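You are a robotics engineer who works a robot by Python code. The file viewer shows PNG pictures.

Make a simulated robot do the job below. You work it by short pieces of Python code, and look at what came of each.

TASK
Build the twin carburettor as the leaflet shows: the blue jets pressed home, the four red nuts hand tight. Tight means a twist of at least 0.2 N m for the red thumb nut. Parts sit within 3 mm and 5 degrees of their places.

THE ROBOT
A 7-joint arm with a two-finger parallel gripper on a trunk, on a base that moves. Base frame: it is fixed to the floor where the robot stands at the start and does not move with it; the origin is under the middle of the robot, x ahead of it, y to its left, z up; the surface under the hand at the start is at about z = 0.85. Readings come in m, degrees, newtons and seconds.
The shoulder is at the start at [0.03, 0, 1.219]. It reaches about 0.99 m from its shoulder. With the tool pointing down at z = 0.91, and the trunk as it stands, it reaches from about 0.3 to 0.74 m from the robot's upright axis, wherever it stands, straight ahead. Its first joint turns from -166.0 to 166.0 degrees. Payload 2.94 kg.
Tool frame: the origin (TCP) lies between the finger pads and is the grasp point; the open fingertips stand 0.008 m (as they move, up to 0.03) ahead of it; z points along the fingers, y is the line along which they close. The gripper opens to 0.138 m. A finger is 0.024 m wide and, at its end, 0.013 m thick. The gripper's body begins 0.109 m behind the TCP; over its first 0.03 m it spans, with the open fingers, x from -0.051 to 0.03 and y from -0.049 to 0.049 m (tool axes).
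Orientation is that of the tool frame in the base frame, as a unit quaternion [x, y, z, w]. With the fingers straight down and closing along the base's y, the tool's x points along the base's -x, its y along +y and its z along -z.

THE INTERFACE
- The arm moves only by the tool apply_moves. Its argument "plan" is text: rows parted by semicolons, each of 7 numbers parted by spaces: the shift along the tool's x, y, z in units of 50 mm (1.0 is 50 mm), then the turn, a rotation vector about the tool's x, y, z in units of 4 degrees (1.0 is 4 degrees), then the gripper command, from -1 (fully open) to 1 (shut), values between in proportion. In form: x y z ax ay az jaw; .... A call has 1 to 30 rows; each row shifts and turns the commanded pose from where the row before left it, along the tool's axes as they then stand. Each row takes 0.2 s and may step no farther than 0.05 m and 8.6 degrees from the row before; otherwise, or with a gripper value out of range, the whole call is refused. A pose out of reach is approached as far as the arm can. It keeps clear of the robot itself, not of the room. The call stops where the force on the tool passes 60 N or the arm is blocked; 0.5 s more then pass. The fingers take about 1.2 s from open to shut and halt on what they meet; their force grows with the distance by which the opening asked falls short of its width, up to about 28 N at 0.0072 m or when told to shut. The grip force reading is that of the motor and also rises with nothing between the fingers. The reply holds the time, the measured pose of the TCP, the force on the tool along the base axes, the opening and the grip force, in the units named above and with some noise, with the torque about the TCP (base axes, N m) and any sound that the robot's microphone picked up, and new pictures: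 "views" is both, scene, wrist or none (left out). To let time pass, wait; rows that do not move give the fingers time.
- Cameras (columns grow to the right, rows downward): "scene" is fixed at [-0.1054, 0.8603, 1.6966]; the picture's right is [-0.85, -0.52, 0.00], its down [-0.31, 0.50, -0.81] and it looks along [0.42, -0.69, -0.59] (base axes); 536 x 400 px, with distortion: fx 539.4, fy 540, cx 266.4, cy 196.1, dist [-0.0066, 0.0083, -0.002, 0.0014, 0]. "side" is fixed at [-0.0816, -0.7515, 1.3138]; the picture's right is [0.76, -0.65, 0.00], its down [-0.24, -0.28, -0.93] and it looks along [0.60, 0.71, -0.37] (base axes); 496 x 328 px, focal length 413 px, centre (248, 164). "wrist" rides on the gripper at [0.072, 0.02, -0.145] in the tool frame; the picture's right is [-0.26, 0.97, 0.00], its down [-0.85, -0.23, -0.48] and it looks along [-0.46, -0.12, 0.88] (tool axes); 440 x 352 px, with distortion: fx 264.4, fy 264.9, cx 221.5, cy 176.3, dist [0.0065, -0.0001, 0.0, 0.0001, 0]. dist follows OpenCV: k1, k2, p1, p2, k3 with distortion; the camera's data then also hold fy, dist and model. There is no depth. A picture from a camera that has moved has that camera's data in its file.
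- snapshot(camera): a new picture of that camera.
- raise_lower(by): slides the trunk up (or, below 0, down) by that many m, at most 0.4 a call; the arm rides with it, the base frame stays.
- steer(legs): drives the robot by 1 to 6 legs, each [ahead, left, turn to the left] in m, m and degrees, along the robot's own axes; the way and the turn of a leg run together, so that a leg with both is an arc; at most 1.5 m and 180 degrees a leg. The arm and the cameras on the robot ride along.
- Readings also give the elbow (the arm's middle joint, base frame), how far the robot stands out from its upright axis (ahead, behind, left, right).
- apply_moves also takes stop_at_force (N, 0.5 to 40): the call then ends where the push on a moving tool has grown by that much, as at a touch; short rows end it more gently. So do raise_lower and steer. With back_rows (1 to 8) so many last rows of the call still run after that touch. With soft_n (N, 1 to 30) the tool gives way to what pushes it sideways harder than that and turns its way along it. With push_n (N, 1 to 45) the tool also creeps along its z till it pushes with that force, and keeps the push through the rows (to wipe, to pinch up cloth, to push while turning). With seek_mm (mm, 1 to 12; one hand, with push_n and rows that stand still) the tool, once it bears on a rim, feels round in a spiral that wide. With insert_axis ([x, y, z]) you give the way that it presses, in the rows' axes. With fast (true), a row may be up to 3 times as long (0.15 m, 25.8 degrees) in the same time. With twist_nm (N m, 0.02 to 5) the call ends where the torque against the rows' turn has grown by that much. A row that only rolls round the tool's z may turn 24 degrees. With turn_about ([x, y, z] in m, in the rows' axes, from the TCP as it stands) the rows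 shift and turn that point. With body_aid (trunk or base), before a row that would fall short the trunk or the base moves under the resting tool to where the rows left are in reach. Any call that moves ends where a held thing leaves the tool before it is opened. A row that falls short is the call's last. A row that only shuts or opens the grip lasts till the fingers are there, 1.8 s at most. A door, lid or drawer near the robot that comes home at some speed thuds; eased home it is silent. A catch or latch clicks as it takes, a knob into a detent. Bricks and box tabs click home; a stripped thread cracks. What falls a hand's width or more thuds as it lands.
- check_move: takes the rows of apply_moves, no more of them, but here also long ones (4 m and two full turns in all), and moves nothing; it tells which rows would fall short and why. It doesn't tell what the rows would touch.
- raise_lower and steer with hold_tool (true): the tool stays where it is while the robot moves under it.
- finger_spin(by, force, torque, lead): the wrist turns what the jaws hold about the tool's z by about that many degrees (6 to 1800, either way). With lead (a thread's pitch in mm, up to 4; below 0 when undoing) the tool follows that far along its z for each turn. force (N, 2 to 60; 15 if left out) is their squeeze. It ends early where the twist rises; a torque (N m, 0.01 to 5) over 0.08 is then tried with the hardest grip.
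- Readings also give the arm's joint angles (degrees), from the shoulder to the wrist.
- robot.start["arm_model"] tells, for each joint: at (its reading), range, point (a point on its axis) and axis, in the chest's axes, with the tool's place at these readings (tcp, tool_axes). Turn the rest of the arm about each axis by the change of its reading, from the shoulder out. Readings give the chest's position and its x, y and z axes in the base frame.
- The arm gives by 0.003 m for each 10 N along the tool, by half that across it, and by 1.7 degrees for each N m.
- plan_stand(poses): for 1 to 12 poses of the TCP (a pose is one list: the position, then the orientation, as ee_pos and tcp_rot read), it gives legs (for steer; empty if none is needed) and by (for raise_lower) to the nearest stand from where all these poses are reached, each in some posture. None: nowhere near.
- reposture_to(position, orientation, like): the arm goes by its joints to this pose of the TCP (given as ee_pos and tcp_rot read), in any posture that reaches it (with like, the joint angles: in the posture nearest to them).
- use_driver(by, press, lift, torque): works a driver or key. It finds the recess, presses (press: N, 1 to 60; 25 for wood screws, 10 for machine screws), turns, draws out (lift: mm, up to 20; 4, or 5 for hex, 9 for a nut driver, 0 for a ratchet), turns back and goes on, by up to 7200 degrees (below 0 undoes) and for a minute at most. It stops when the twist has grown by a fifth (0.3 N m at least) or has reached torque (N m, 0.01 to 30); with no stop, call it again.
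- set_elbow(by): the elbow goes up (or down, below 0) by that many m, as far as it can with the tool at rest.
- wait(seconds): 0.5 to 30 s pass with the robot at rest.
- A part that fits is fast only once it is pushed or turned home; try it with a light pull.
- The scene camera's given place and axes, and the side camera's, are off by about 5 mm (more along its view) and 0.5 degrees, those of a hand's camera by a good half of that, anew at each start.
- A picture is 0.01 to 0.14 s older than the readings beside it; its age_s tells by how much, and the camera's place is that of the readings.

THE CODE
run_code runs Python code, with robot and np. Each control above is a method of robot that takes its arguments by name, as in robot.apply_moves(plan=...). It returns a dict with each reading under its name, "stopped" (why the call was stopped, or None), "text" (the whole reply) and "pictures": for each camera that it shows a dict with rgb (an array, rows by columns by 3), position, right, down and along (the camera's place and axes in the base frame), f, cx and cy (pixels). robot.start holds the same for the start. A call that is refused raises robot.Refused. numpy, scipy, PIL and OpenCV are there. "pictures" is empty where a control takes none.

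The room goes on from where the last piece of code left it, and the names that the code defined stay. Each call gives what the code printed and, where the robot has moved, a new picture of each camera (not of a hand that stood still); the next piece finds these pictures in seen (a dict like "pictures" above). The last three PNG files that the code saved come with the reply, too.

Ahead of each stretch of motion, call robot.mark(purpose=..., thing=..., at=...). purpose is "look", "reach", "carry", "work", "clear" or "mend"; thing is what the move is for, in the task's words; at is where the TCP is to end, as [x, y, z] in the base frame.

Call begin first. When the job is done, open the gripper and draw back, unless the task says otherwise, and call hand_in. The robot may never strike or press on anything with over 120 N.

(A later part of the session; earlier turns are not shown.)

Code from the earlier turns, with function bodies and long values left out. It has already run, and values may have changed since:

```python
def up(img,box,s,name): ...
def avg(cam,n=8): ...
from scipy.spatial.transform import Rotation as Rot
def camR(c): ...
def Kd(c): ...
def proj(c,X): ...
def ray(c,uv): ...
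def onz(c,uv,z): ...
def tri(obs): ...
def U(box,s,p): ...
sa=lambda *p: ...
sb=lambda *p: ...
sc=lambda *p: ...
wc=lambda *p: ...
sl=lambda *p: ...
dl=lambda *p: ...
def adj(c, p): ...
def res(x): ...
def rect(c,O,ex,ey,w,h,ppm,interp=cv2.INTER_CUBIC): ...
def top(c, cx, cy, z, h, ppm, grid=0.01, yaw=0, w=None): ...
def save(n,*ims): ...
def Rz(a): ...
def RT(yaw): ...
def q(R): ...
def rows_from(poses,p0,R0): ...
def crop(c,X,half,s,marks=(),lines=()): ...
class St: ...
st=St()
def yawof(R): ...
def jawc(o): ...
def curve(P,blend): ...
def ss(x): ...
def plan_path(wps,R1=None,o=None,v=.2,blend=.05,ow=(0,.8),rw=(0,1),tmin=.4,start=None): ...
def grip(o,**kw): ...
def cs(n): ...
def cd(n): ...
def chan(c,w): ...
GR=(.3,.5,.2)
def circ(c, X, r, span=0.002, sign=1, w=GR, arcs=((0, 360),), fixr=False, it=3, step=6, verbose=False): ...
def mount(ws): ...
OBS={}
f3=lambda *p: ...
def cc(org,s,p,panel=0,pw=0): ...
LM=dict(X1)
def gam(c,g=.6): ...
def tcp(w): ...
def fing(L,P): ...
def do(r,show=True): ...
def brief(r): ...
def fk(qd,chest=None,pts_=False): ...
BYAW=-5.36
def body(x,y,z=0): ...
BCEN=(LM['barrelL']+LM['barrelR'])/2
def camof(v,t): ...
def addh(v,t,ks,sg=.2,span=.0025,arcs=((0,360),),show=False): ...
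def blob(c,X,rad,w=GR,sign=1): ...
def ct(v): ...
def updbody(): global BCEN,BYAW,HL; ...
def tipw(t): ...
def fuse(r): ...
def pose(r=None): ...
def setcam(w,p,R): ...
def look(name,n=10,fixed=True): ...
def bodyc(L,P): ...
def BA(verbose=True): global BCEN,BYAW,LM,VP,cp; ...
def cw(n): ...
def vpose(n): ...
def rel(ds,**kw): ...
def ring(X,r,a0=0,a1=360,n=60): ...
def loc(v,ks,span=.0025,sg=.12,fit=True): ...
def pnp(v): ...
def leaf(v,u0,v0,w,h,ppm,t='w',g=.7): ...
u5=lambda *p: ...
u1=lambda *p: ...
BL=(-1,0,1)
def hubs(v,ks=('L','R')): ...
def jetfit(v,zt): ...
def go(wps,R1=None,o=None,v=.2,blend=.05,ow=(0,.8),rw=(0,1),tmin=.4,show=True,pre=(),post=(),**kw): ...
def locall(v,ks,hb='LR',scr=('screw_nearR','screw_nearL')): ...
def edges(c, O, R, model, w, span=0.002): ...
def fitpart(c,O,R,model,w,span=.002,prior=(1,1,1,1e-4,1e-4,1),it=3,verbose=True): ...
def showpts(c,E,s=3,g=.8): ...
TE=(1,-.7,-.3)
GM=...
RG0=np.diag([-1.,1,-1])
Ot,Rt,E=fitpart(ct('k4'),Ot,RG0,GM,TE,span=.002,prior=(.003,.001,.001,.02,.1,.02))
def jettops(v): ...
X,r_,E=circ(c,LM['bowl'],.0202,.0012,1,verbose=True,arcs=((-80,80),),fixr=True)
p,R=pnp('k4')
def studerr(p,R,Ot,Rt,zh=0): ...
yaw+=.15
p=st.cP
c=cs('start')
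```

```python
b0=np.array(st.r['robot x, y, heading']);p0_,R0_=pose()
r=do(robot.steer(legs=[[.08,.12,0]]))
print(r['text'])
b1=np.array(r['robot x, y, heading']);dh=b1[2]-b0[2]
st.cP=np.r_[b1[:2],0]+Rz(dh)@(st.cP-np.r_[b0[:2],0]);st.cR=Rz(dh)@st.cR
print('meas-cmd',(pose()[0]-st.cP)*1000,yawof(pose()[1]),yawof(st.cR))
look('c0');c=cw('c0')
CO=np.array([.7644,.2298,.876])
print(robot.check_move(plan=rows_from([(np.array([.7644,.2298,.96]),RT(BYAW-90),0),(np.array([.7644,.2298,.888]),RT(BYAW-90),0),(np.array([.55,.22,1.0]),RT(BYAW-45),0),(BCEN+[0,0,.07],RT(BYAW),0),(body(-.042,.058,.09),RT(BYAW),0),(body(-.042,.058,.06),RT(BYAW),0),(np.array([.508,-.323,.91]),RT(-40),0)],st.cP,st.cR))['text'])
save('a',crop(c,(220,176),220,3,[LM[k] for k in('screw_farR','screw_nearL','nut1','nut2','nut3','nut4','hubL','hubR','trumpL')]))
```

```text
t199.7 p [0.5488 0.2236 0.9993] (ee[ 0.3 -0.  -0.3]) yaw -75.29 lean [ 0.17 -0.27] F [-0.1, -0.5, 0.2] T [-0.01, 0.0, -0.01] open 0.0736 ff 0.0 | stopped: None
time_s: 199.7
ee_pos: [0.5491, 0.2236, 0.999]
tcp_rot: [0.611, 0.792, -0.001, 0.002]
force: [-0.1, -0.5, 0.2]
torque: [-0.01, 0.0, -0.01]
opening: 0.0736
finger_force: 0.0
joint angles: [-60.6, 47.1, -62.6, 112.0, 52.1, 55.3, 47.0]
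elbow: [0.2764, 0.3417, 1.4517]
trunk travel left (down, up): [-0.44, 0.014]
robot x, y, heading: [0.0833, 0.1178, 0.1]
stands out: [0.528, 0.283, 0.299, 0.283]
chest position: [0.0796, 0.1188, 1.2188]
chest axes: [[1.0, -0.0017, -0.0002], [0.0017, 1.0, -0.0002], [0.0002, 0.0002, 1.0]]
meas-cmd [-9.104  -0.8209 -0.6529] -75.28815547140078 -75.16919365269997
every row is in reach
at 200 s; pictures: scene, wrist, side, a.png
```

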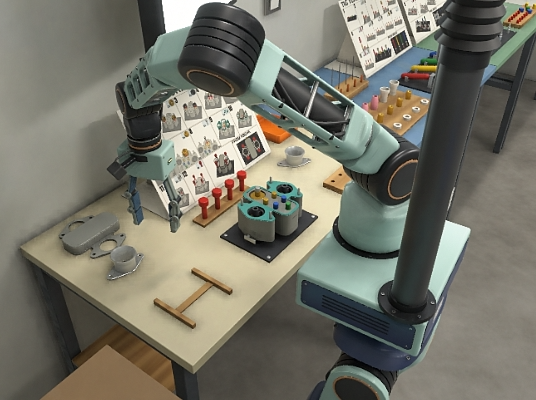

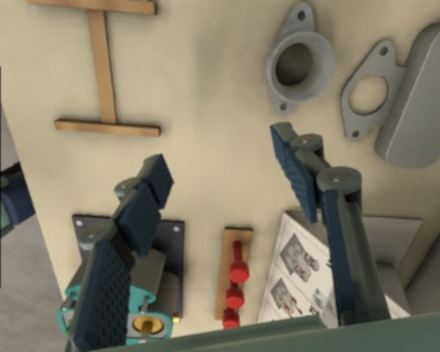

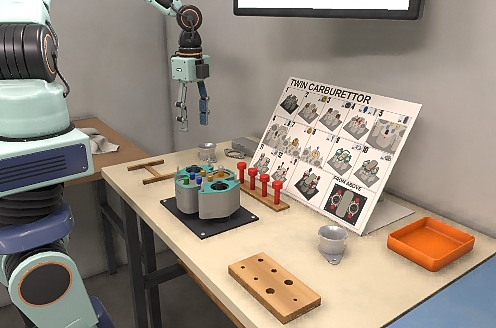

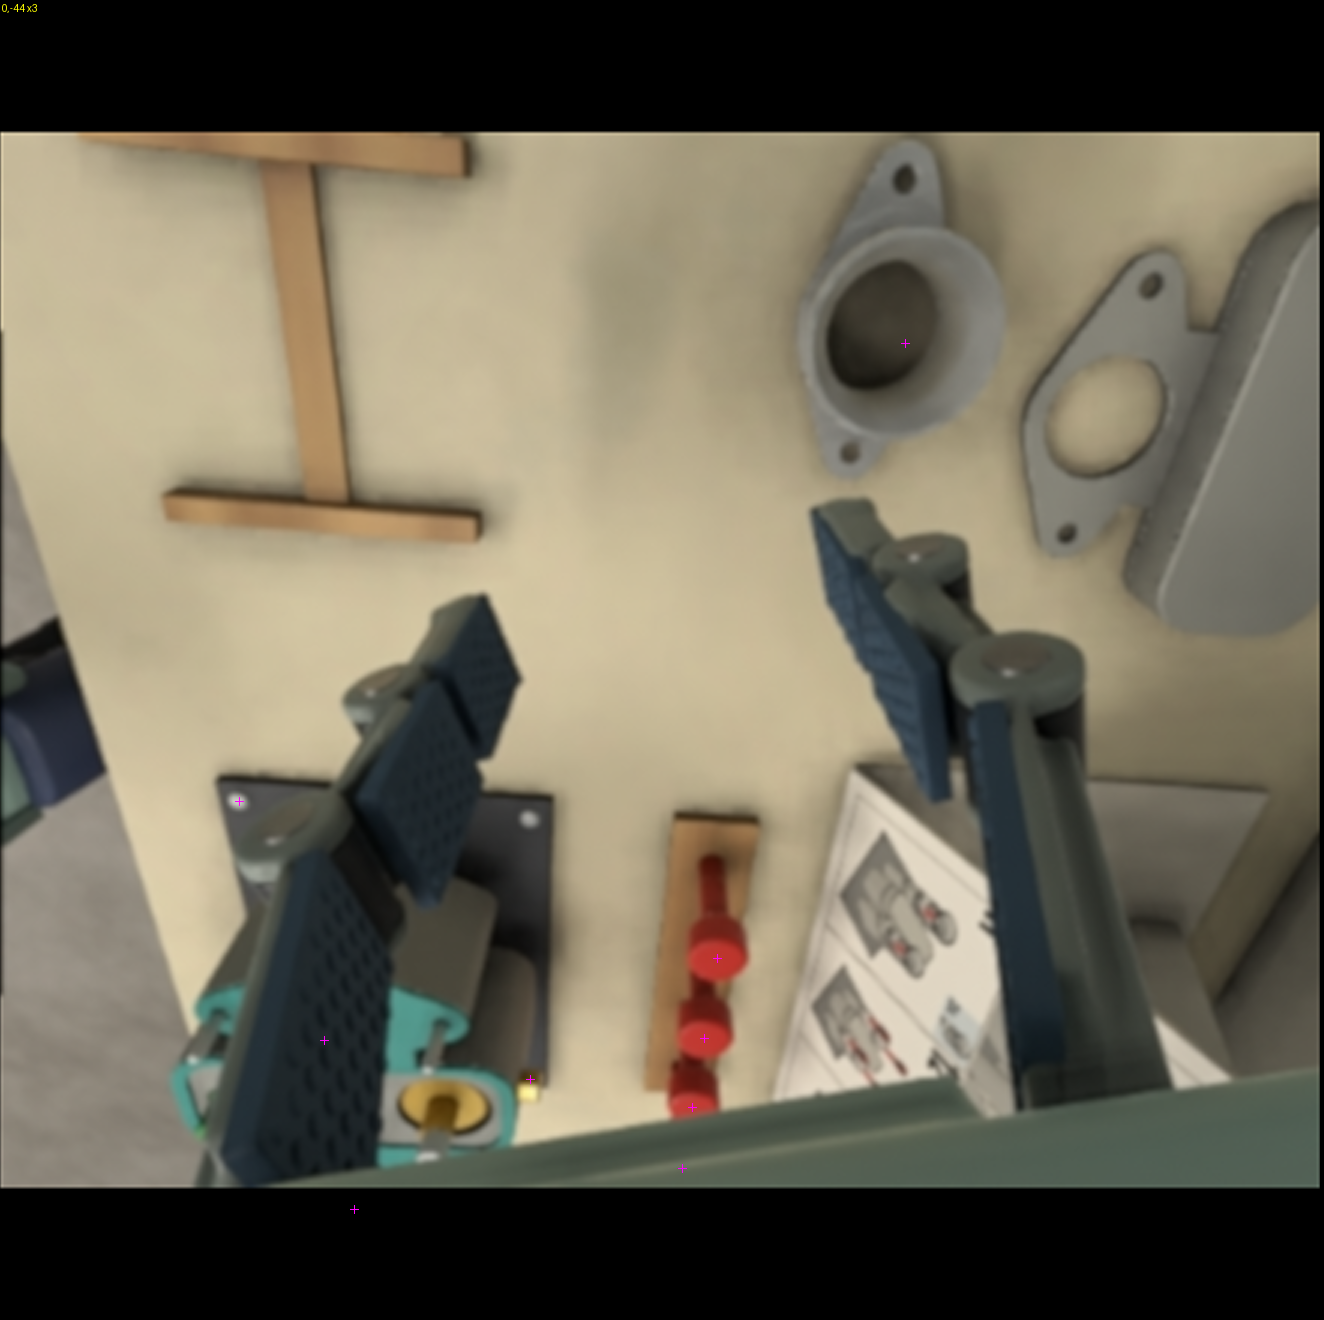

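```python
st.cP=pose()[0]+[.0005,0,-.0005]
go([[.73,.229,.975],[.7644,.2298,.928]],BYAW-90,v=.18,blend=.05)
print(st.r['joint angles'],st.r['elbow'])
look('c1');c=cw('c1')
CM=[('c',sx*.042,sy*.058,.0036,0,360,1) for sx in(1,-1) for sy in(1,-1)]
save('a',top(gam(c,.8),.7644,.2298,.855,.1,4000,w=.1,yaw=BYAW-90),top(gam(c,.8),.7644,.2298,.876,.1,4000,w=.1,yaw=BYAW-90))
```

```text
t202.3 p [0.7646 0.2294 0.9284] (ee[-0.9 -0.3  0.1]) yaw -95.37 lean [0.15 0.07] F [0.3, -0.4, -0.1] T [-0.01, 0.0, 0.0] open 0.0736 ff 0.1 | stopped: None
   meas-cmd [ 0.2 -0.4  0.4] [ 0.07 -0.15 -0.1 ]
[-31.2, 75.6, -54.9, 54.2, 56.5, 72.1, 82.3] [0.4279, 0.2755, 1.2901]
at 202 s; pictures: scene, wrist, side, a.png
```

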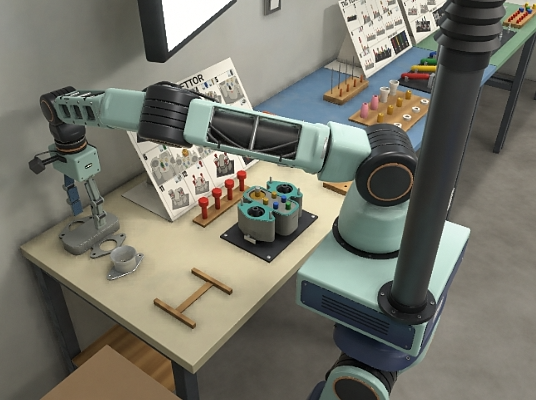

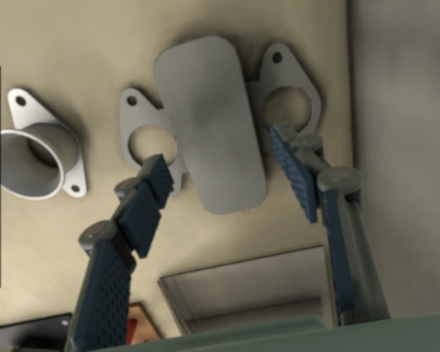

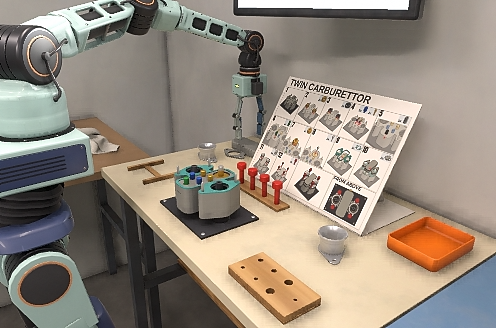

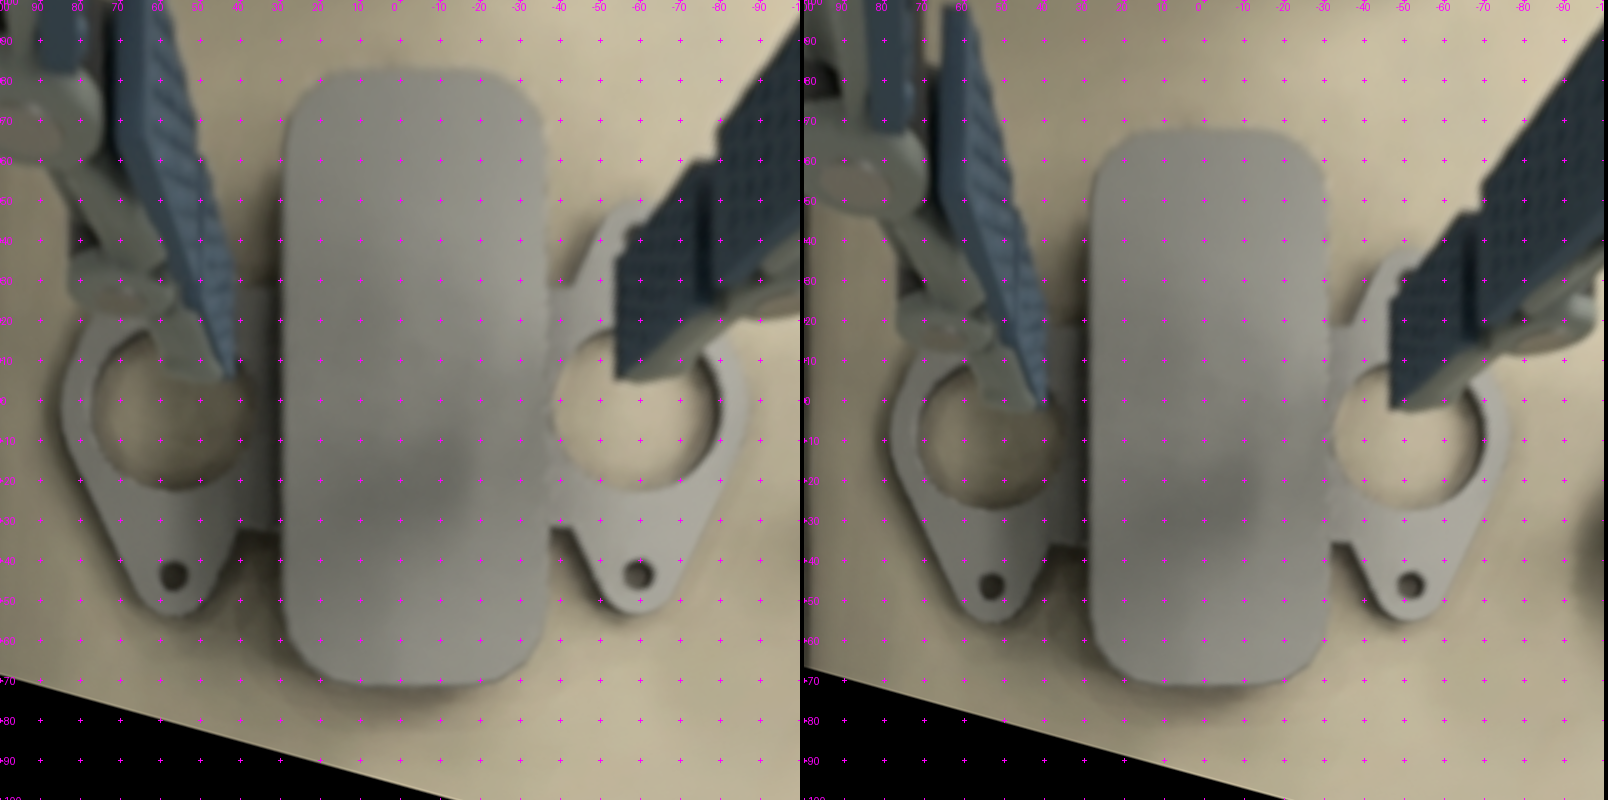

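```python
CY=BYAW-90
CO=np.array([.7644,.2298,.855])+Rz(CY)@[-.0016,-.0016,0]
p,R=vpose('c1');d=np.r_[CO[:2],.8905]-(p+[R[0,2]*.028,R[1,2]*.028,0]);print(d)
rel([[d[0],d[1],d[2]/2],d],v=.07,blend=.005)
grip(.05)
look('c2');c=ct('c2');zg=pose()[0][2]
CM=[('c',-.042,sy*.058,.0036,0,360,1) for sy in(1,-1)]+[('l',.07,-.01,.07,.01,1,0,0,.0205),('l',-.07,-.01,-.07,.01,-1,0,0,.0205)]
Ot,Rt,E=fitpart(c,[0,0,zg-.855],RG0,CM[:2],GR,span=.003,prior=(.003,.001,.001,.002,.002,.02))
save('a',showpts(c,E))
```

```text
[-0.0017  0.0021 -0.0379]
t203.9 p [0.7627 0.2293 0.8905] (ee[0.7 0.1 0.2]) yaw -95.34 lean [0.13 0.11] F [0.1, -0.1, -0.2] T [0.01, -0.01, -0.01] open 0.0736 ff 0.0 | stopped: None
   meas-cmd [-0.1 -2.6  0.4] [ 0.11 -0.13 -0.07]
t204.6 p [0.7626 0.2293 0.8906] (ee[0.8 0.1 0.2]) yaw -95.35 lean [0.13 0.11] F [-0.2, -1.3, 0.5] T [0.09, -0.03, -0.02] open 0.0602 ff 27.2 | stopped: None
   > mean force: [-0.22, 0.0, 0.29]
fit [ 0.0014 -0.0001  0.0361] rot [-0.02 -0.01  0.14] dr 0.11 n 60 rms 0.10 [(np.int64(0), -0.06), (np.int64(1), 0.06)]
at 205 s; pictures: scene, wrist, side, a.png
```

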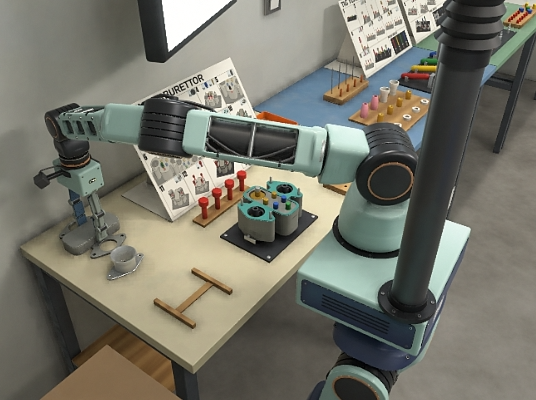

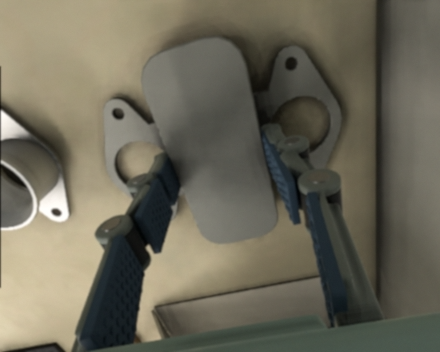

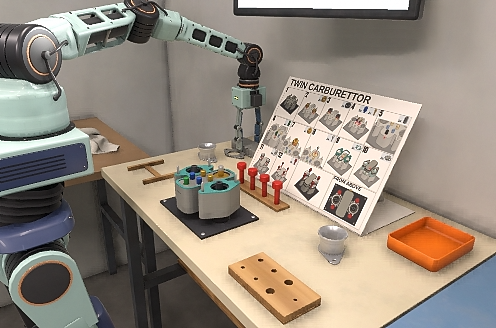

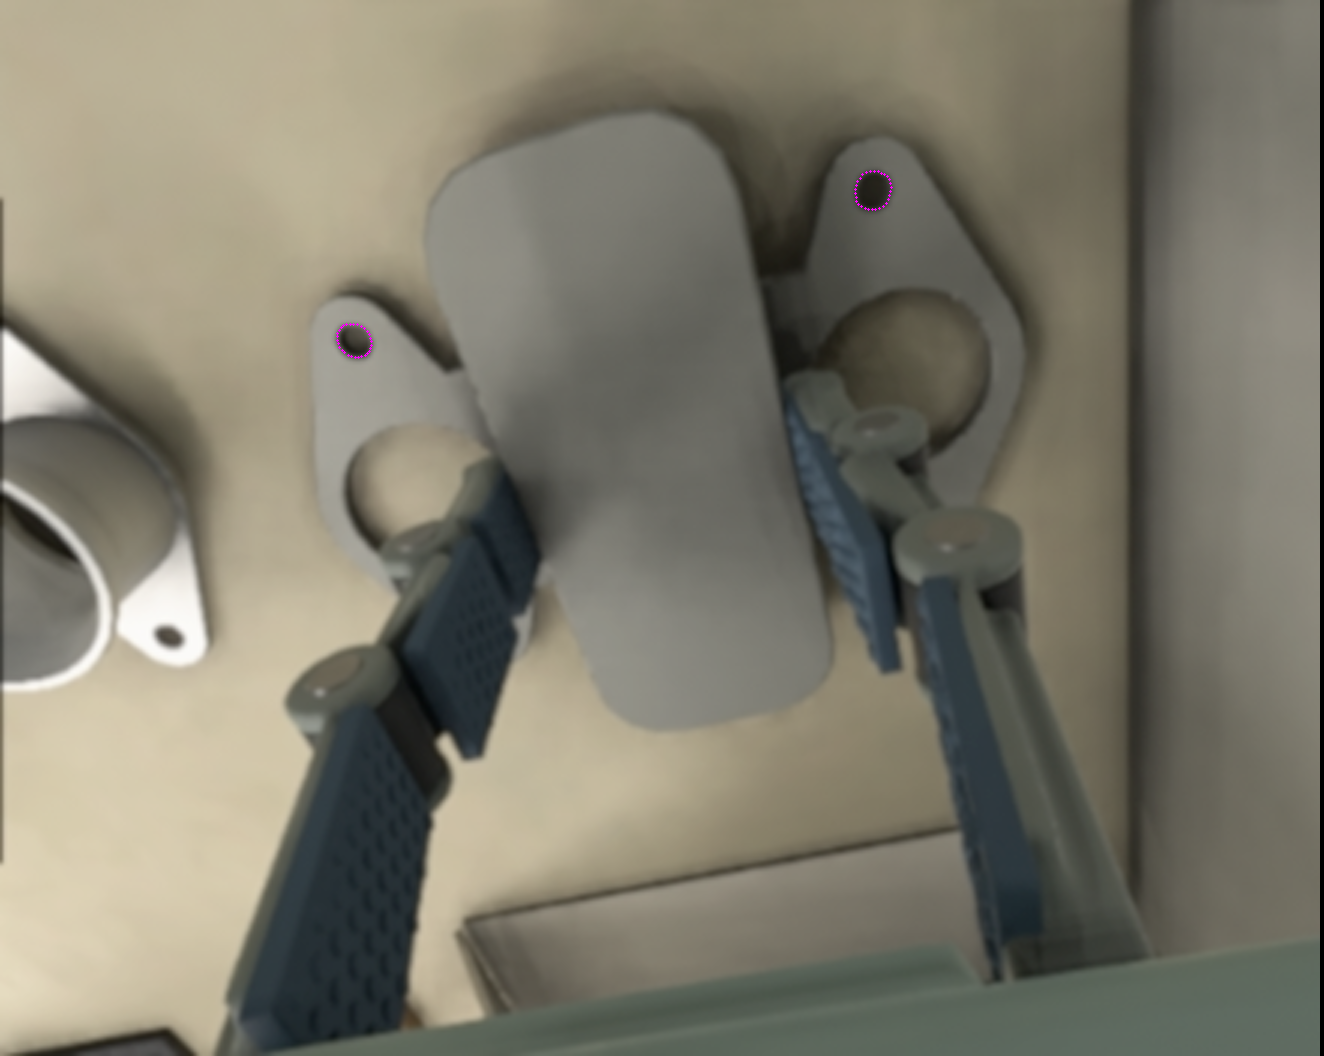

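```python
yaw=BYAW-.14
tg=BCEN+[0,0,.0315]-RT(yaw)@Ot;p=st.cP;print(tg)
robot.mark(purpose='carry',thing='cover onto the studs',at=[tg[0],tg[1],.976])
go([[p[0],p[1],.965],[.47,.22,1.025],[tg[0],tg[1],1.025],tg],yaw,v=.18,blend=[.04,.09,.02],rw=(.12,.9))
print(st.r['joint angles'],st.r['elbow'])
look('c3')
Ot,Rt,E=fitpart(ct('c3'),Ot,RG0,CM[:2],GR,span=.002,prior=(.003,.001,.001,.002,.002,.02))
c=cw('c3')
save('a',crop(gam(c,.8),(220,130),200,4,[body(sx*.042,sy*.058,.022) for sx in(1,-1) for sy in(1,-1)]+[LM['hubL'],LM['hubR'],LM['screw_nearL'],LM['screw_nearR']])[270:1200])
save('b',crop(cd('c3'),BCEN+[0,0,.015],40,10),crop(cs('c3'),BCEN+[0,0,.015],44,9))
```

```text
[ 0.4163 -0.0269  1.001 ]
t209.9 p [ 0.4161 -0.0261  1.0025] (ee[-0.5  0.8  0.1]) yaw -5.34 lean [ 0.04 -0.34] F [0.3, -0.2, -2.8] T [0.01, 0.0, 0.01] open 0.0602 ff 26.9 | stopped: None
   meas-cmd [-0.2  0.8  1.6] [-0.34 -0.04  0.07]
[-23.5, 24.6, -54.5, 133.8, 34.4, 36.3, -51.8] [0.2756, 0.1601, 1.5402]
fit [ 0.0016 -0.0001  0.0363] rot [ 0.01 -0.    0.17] dr 0.23 n 56 rms 0.16 [(np.int64(0), 0.01), (np.int64(1), 0.01)]
at 210 s; pictures: scene, wrist, side, a.png, b.png
```

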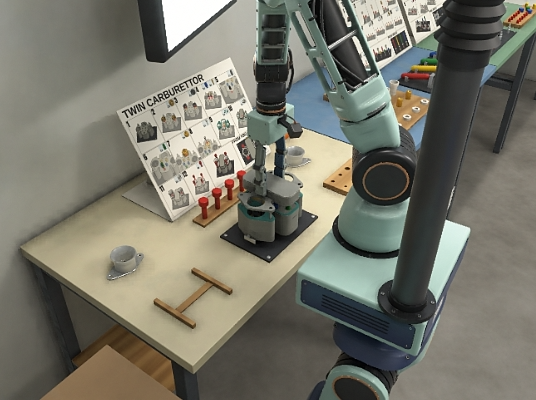

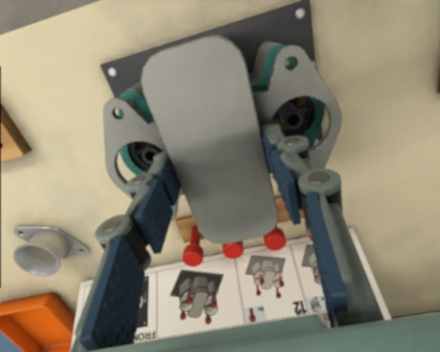

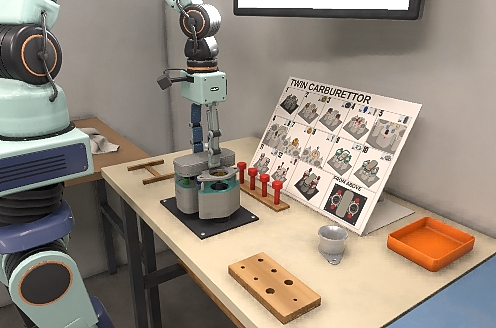

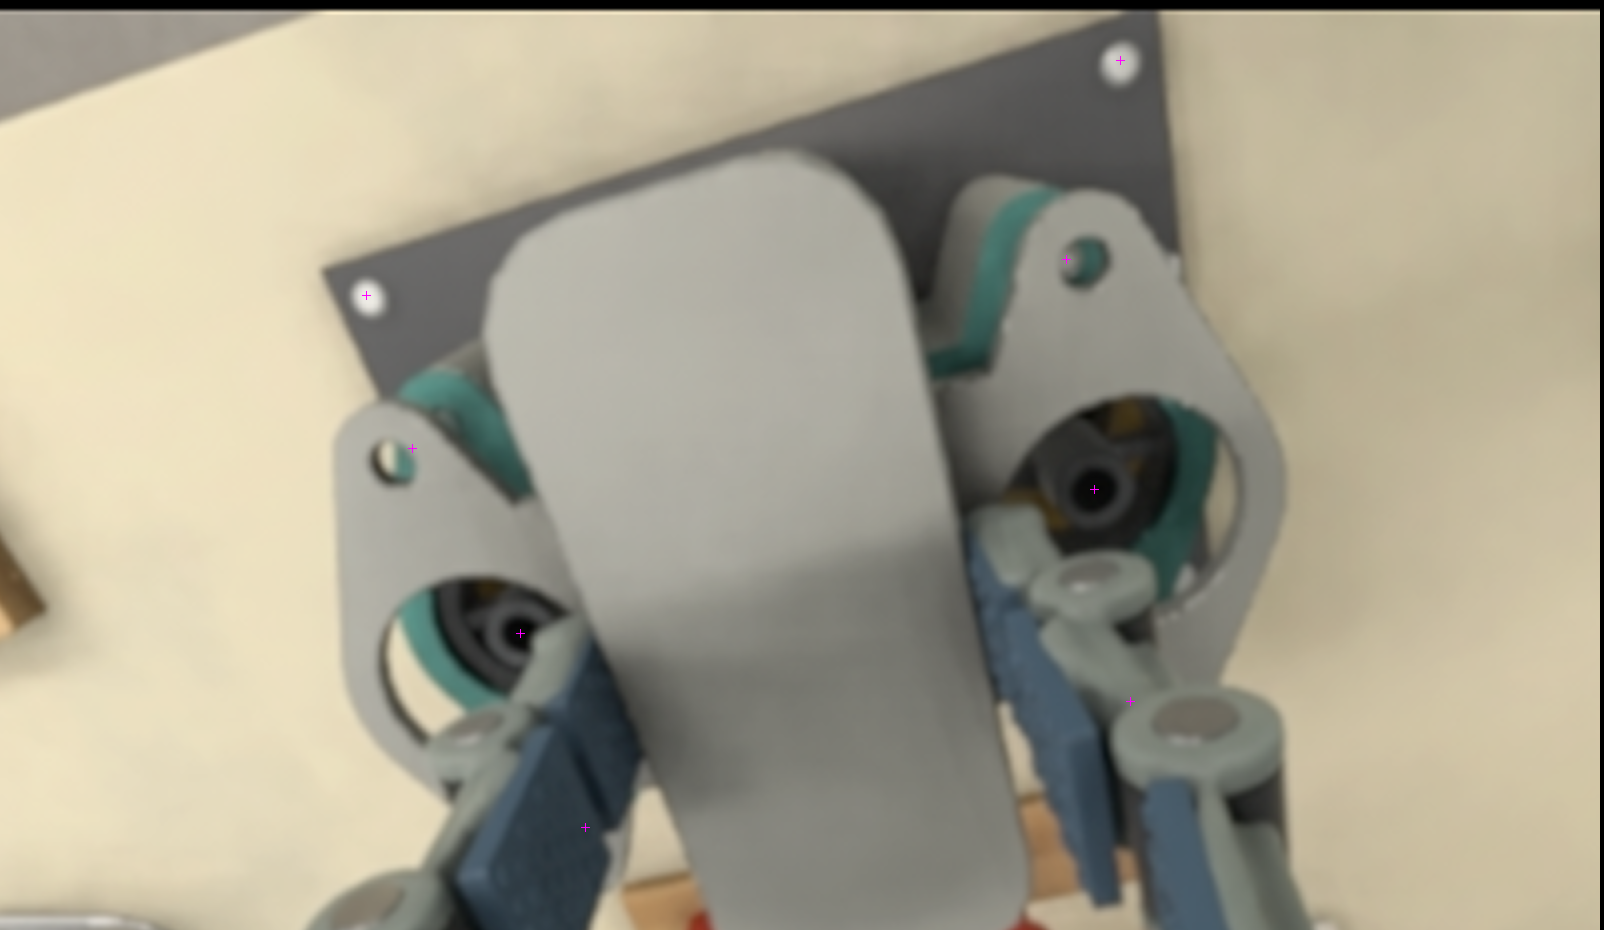

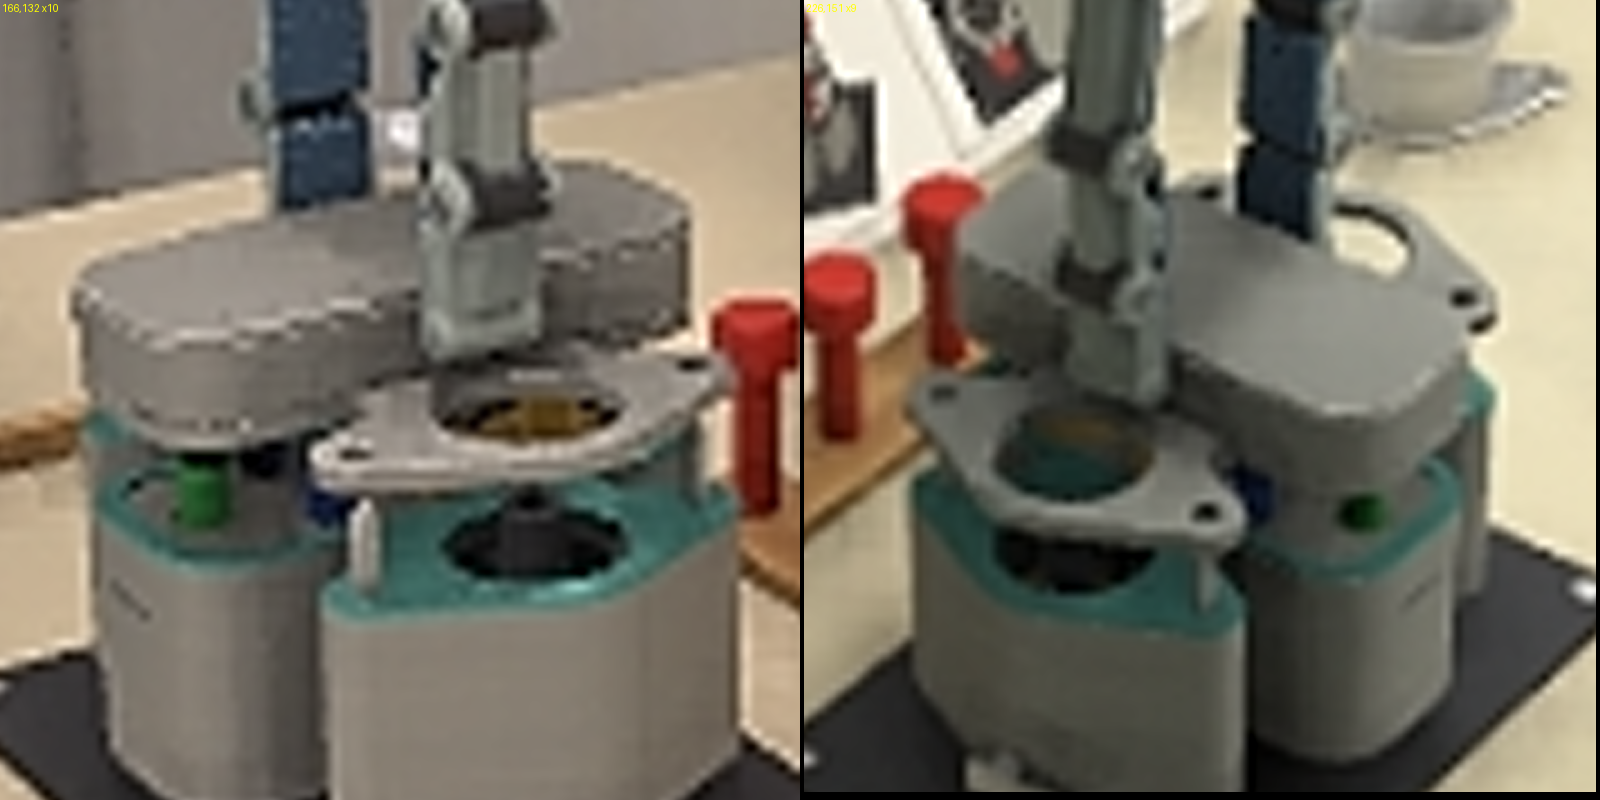

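```python
p,R=locall('c3',[],'L')
Ot=np.array([.0015,-.0001,.0362])
studerr(p,R,Ot,Rt,-.004)
```

```text
screw_nearR [0.2 0.4] | screw_nearL [-0.4  0.4] | hubL d 8.55 [ 0.  -0.2] 60  | 

pnp cost 0.6 tcp [ 0.4159 -0.0259  1.0029] vis-read [-0.21  0.17  0.39] vis-cmd [-0.38  0.96  1.94] lean [ 0.01 -0.32]
(1, 1) [-0.53  0.84 29.05]  (1, -1) [-0.38  0.83 29.66]  (-1, 1) [-0.53  0.74 28.99]  (-1, -1) [-0.39  0.73 29.6 ]  
centre [-0.46  0.78 29.32] yaw err 0.07 tilt [-0.02  0.3 ]
at 210 s; pictures: none, as the robot has not moved
```

```python
Rn=Rot.from_rotvec([np.radians(.2),0,0]).as_matrix()@st.cR
r=go([st.cP+[.00045,-.0008,-.004],st.cP+[.00045,-.0008,-.0305]],Rn,v=.02,blend=.002,rw=(0,.2),stop_at_force=7)
look('c4');p,R=locall('c4',[],'L');studerr(p,R,Ot,Rt,-.004)
save('a',crop(gam(cw('c4'),.8),(220,130),200,4)[270:1200])
save('b',crop(cd('c4'),BCEN+[0,0,.015],40,10),crop(cs('c4'),BCEN+[0,0,.015],44,9))
```

```text
t212.6 p [ 0.4157 -0.0273  0.9774] (ee[-0.2 -0.1  0.9]) yaw -5.54 lean [-0.01  0.11] F [0.6, -1.1, -2.9] T [0.01, -0.03, 0.03] open 0.0602 ff 27.2 | stopped: stopped in row 11: the force on the tool changed by as much as was asked; the commanded pose now lies on the row's line, as far along as the tool got
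   > stopped in row 11: the force on the tool changed by as much as was asked; the commanded pose now lies on the row's line, as far along as the tool got
   meas-cmd [-1.1  0.4  0. ] [-0.09  0.01 -0.13]
screw_nearR [-0.3 -0.2] | screw_nearL [-0.2 -0.6] | hubL d 8.40 [-0.1  0.3] 60  | 

pnp cost 1.1 tcp [ 0.4159 -0.0275  0.9771] vis-read [ 0.23 -0.17 -0.23] vis-cmd [-0.83  0.22 -0.23] lean [0.02 0.15]
(1, 1) [-0.32 -0.54  3.69]  (1, -1) [-0.61 -0.51  3.36]  (-1, 1) [-0.3  -0.33  3.68]  (-1, -1) [-0.59 -0.3   3.34]  
centre [-0.46 -0.42  3.52] yaw err -0.14 tilt [-0.02 -0.16]
at 213 s; pictures: scene, wrist, side, a.png, b.png
```

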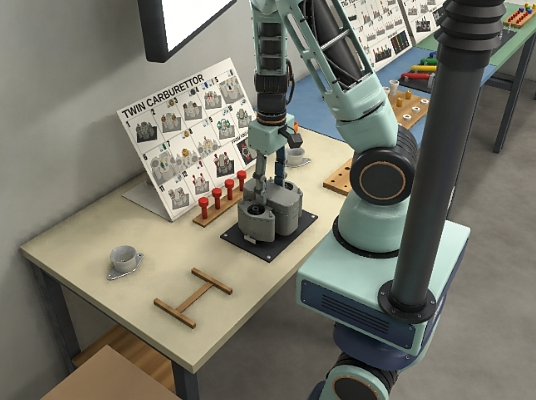

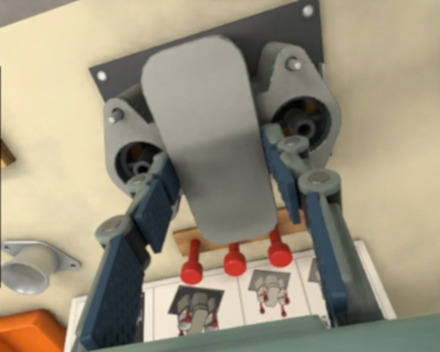

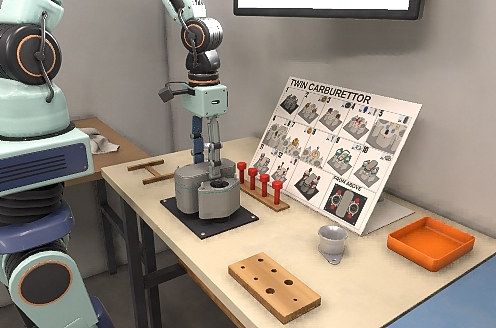

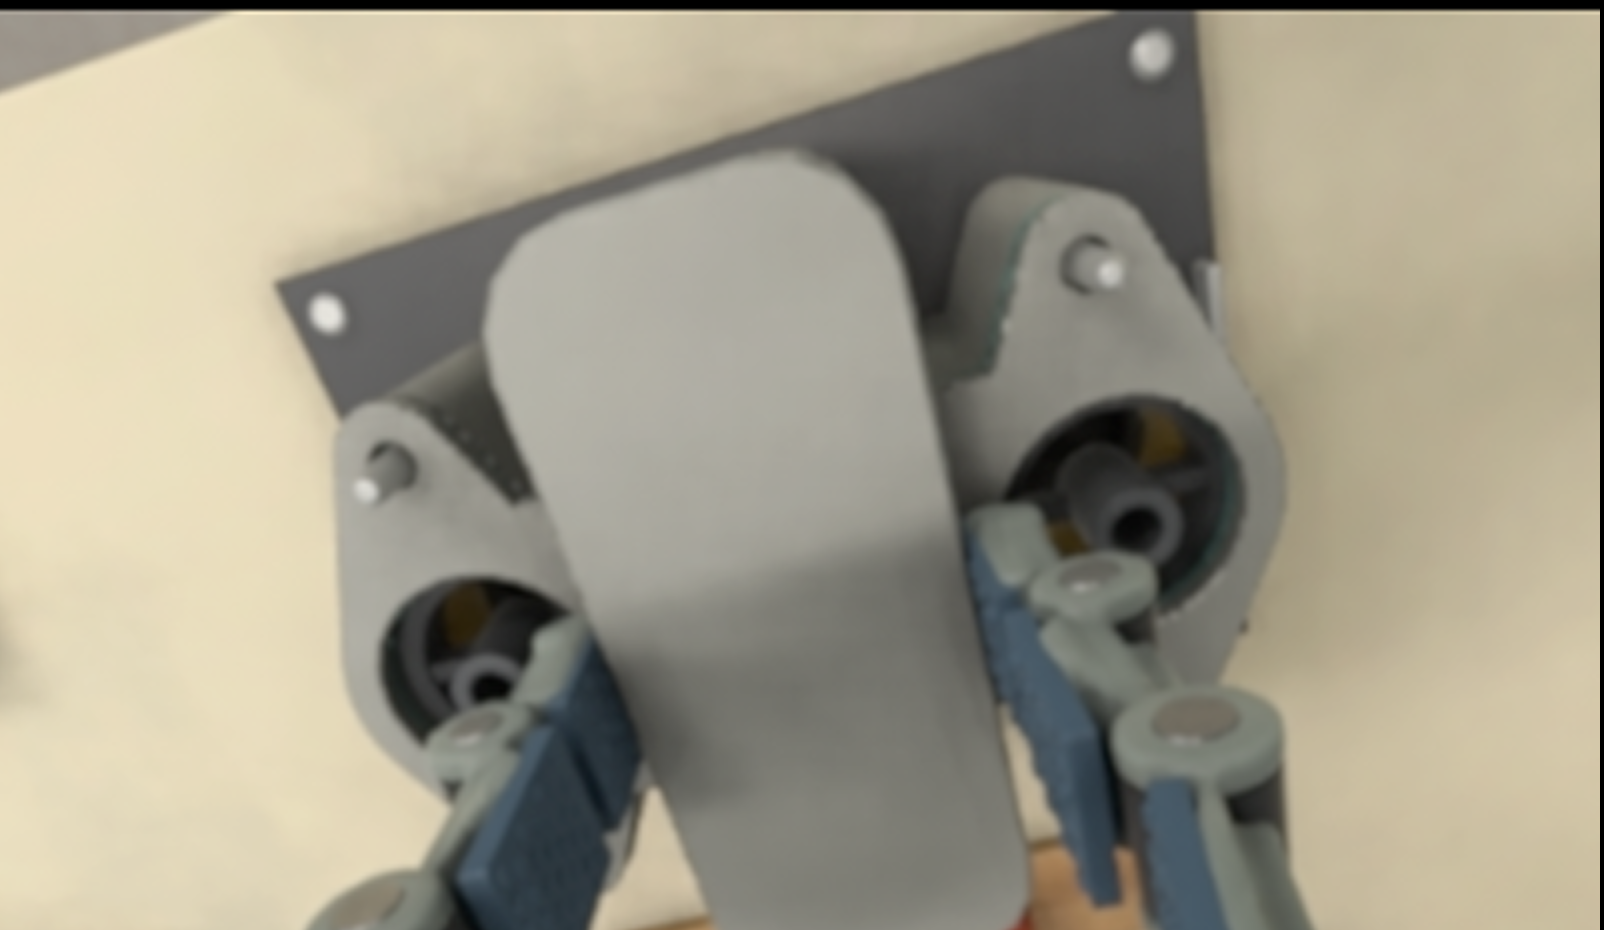

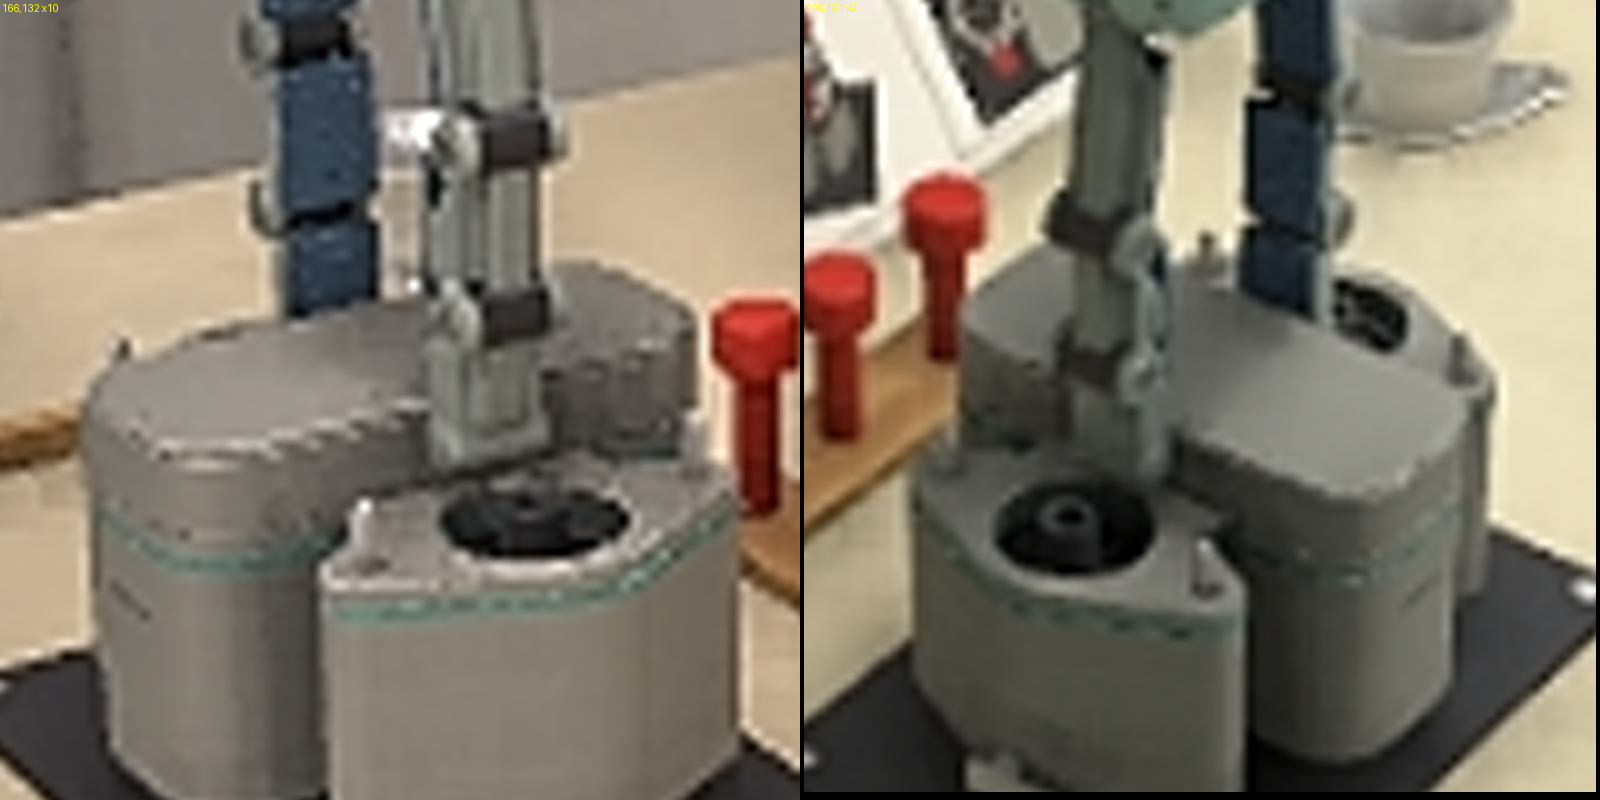

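```python
robot.mark(purpose='clear',thing='cover',at=list(st.cP))
grip(.069)
c=cw('c0');hs=[]
for uv in (f3(904,179),f3(850,452)):
    X,r_,E=circ(c,onz(c,uv,.854),.0035,.002,1,verbose=True);hs.append(X)
TL=(hs[0]+hs[1])/2;d=hs[0]-hs[1];TLY=np.degrees(np.arctan2(d[1],d[0]));print(TL,TLY,np.linalg.norm(d))
c=cw('j1');hs2=[]
for uv in ((199.5,281),(263,300)):
    X,r_,E=circ(c,onz(c,uv,.854),.0035,.002,1,verbose=True);hs2.append(X)
TR=(hs2[0]+hs2[1])/2;d=hs2[1]-hs2[0];TRY=np.degrees(np.arctan2(d[1],d[0]));print(TR,TRY,np.linalg.norm(d),LM['trumpR'],LM['trumpRh1'])
c=cw('c0');X,r_,E=circ(c,[TL[0],TL[1],.889],.029,.003,-1,BL,verbose=True)
save('a',top(gam(c,.8),*TL,.06,6000,yaw=TLY-180,w=.05),crop(cd('start'),TR+[0,0,.018],28,13,lines=[ring([TR[0],TR[1],.889],.029),ring([TR[0],TR[1],.855],.023),ring([TR[0],TR[1],.878],.023)]))
```

```text
t213.1 p [ 0.4157 -0.0281  0.9773] (ee[-0.1  0.2  0.8]) yaw -5.57 lean [-0.01  0.12] F [-0.6, 0.5, -0.2] T [-0.01, 0.01, 0.03] open 0.0692 ff 0.1 | stopped: None
   > mean force: [0.18, 0.32, -0.71]
circ [0.6251 0.3092 0.854 ] d 7.04 n 60 rms 0.16
circ [0.6171 0.2261 0.854 ] d 7.17 n 60 rms 0.12
[0.6211 0.2677 0.854 ] 84.49702818908843 0.08345553797845495
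circ [ 0.4792 -0.3517  0.854 ] d 6.29 n 60 rms 0.26
circ [ 0.538  -0.2918  0.854 ] d 6.12 n 60 rms 0.57
[ 0.5086 -0.3218  0.854 ] 45.50562538027553 0.08399814722635118 [ 0.509  -0.3217  0.8892] [ 0.4797 -0.352   0.8533]
circ [0.6194 0.2683 0.889 ] d 61.59 n 48 rms 1.02
at 213 s; pictures: scene, wrist, side, a.png
```

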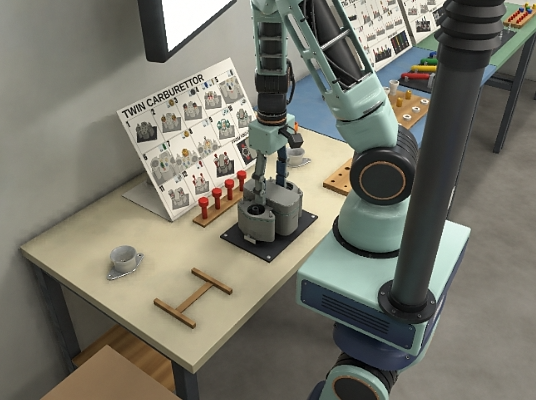

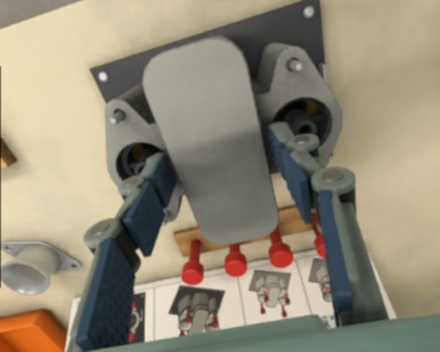

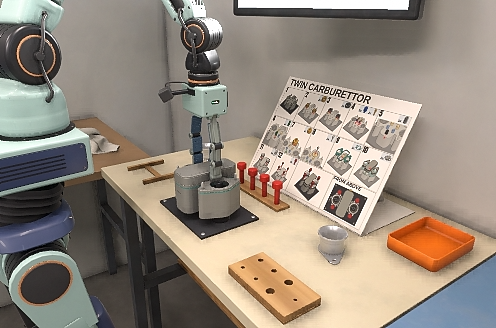

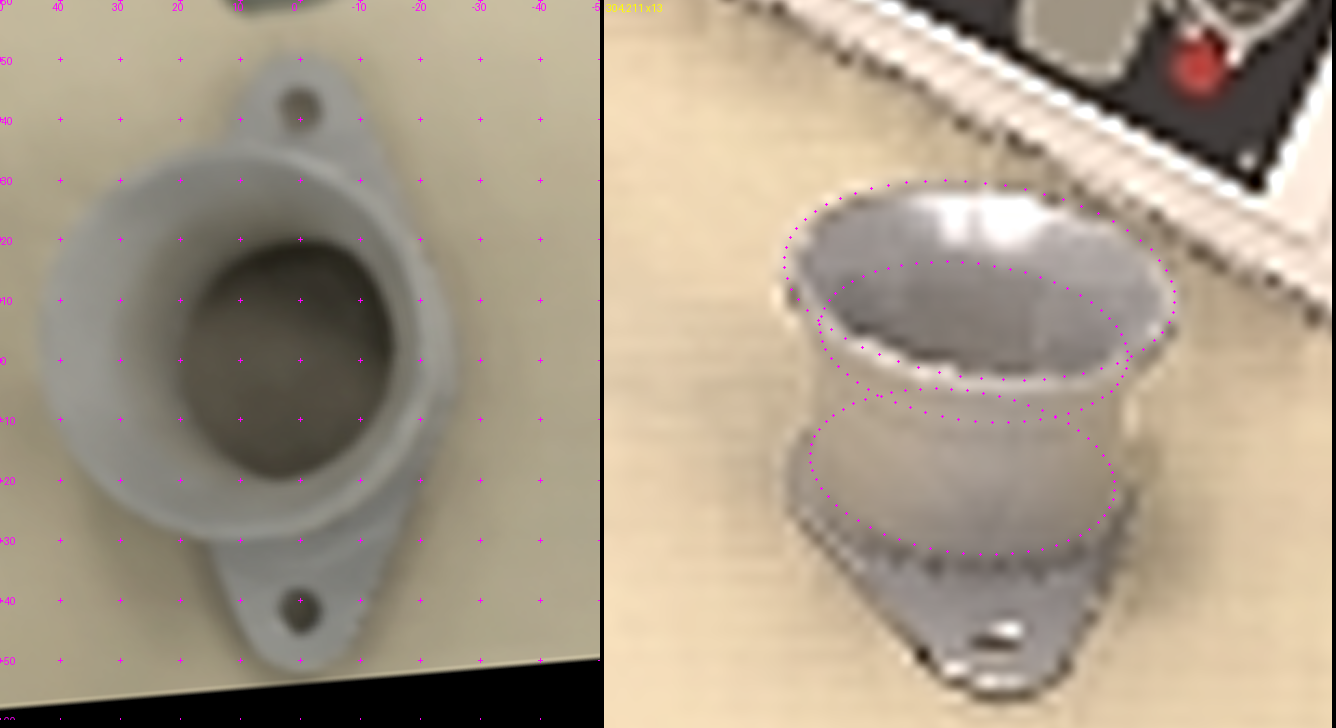

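```python
p=st.cP
robot.mark(purpose='reach',thing='trumpet (left)',at=[TL[0],TL[1],.906])
go([[p[0],p[1],1.025],[.47,.2,1.01],[TL[0],TL[1],.97],[TL[0],TL[1],.932]],TLY-180,.072,blend=[.03,.09,.03],rw=(.12,.9),ow=(.3,.6))
look('u1');c=cw('u1')
TM=[('c',-.042,0,.0036,0,360,1),('c',0,0,.029,0,360,0,.036)]
save('a',top(gam(c,.8),TL[0],TL[1],.853,.06,6000,yaw=TLY-180,w=.05),top(gam(c,.8),TL[0],TL[1],.889,.06,6000,yaw=TLY-180,w=.05))
```

```text
t218.5 p [0.6211 0.2662 0.9309] (ee[ 0.2  0.9 -0.4]) yaw -95.68 lean [ 0.29 -0.17] F [-0.1, -0.7, 0.0] T [-0.02, 0.0, -0.01] open 0.0725 ff 0.0 | stopped: None
   meas-cmd [-0.  -1.5 -1.1] [-0.17 -0.29 -0.18]
at 218 s; pictures: scene, wrist, side, a.png
```

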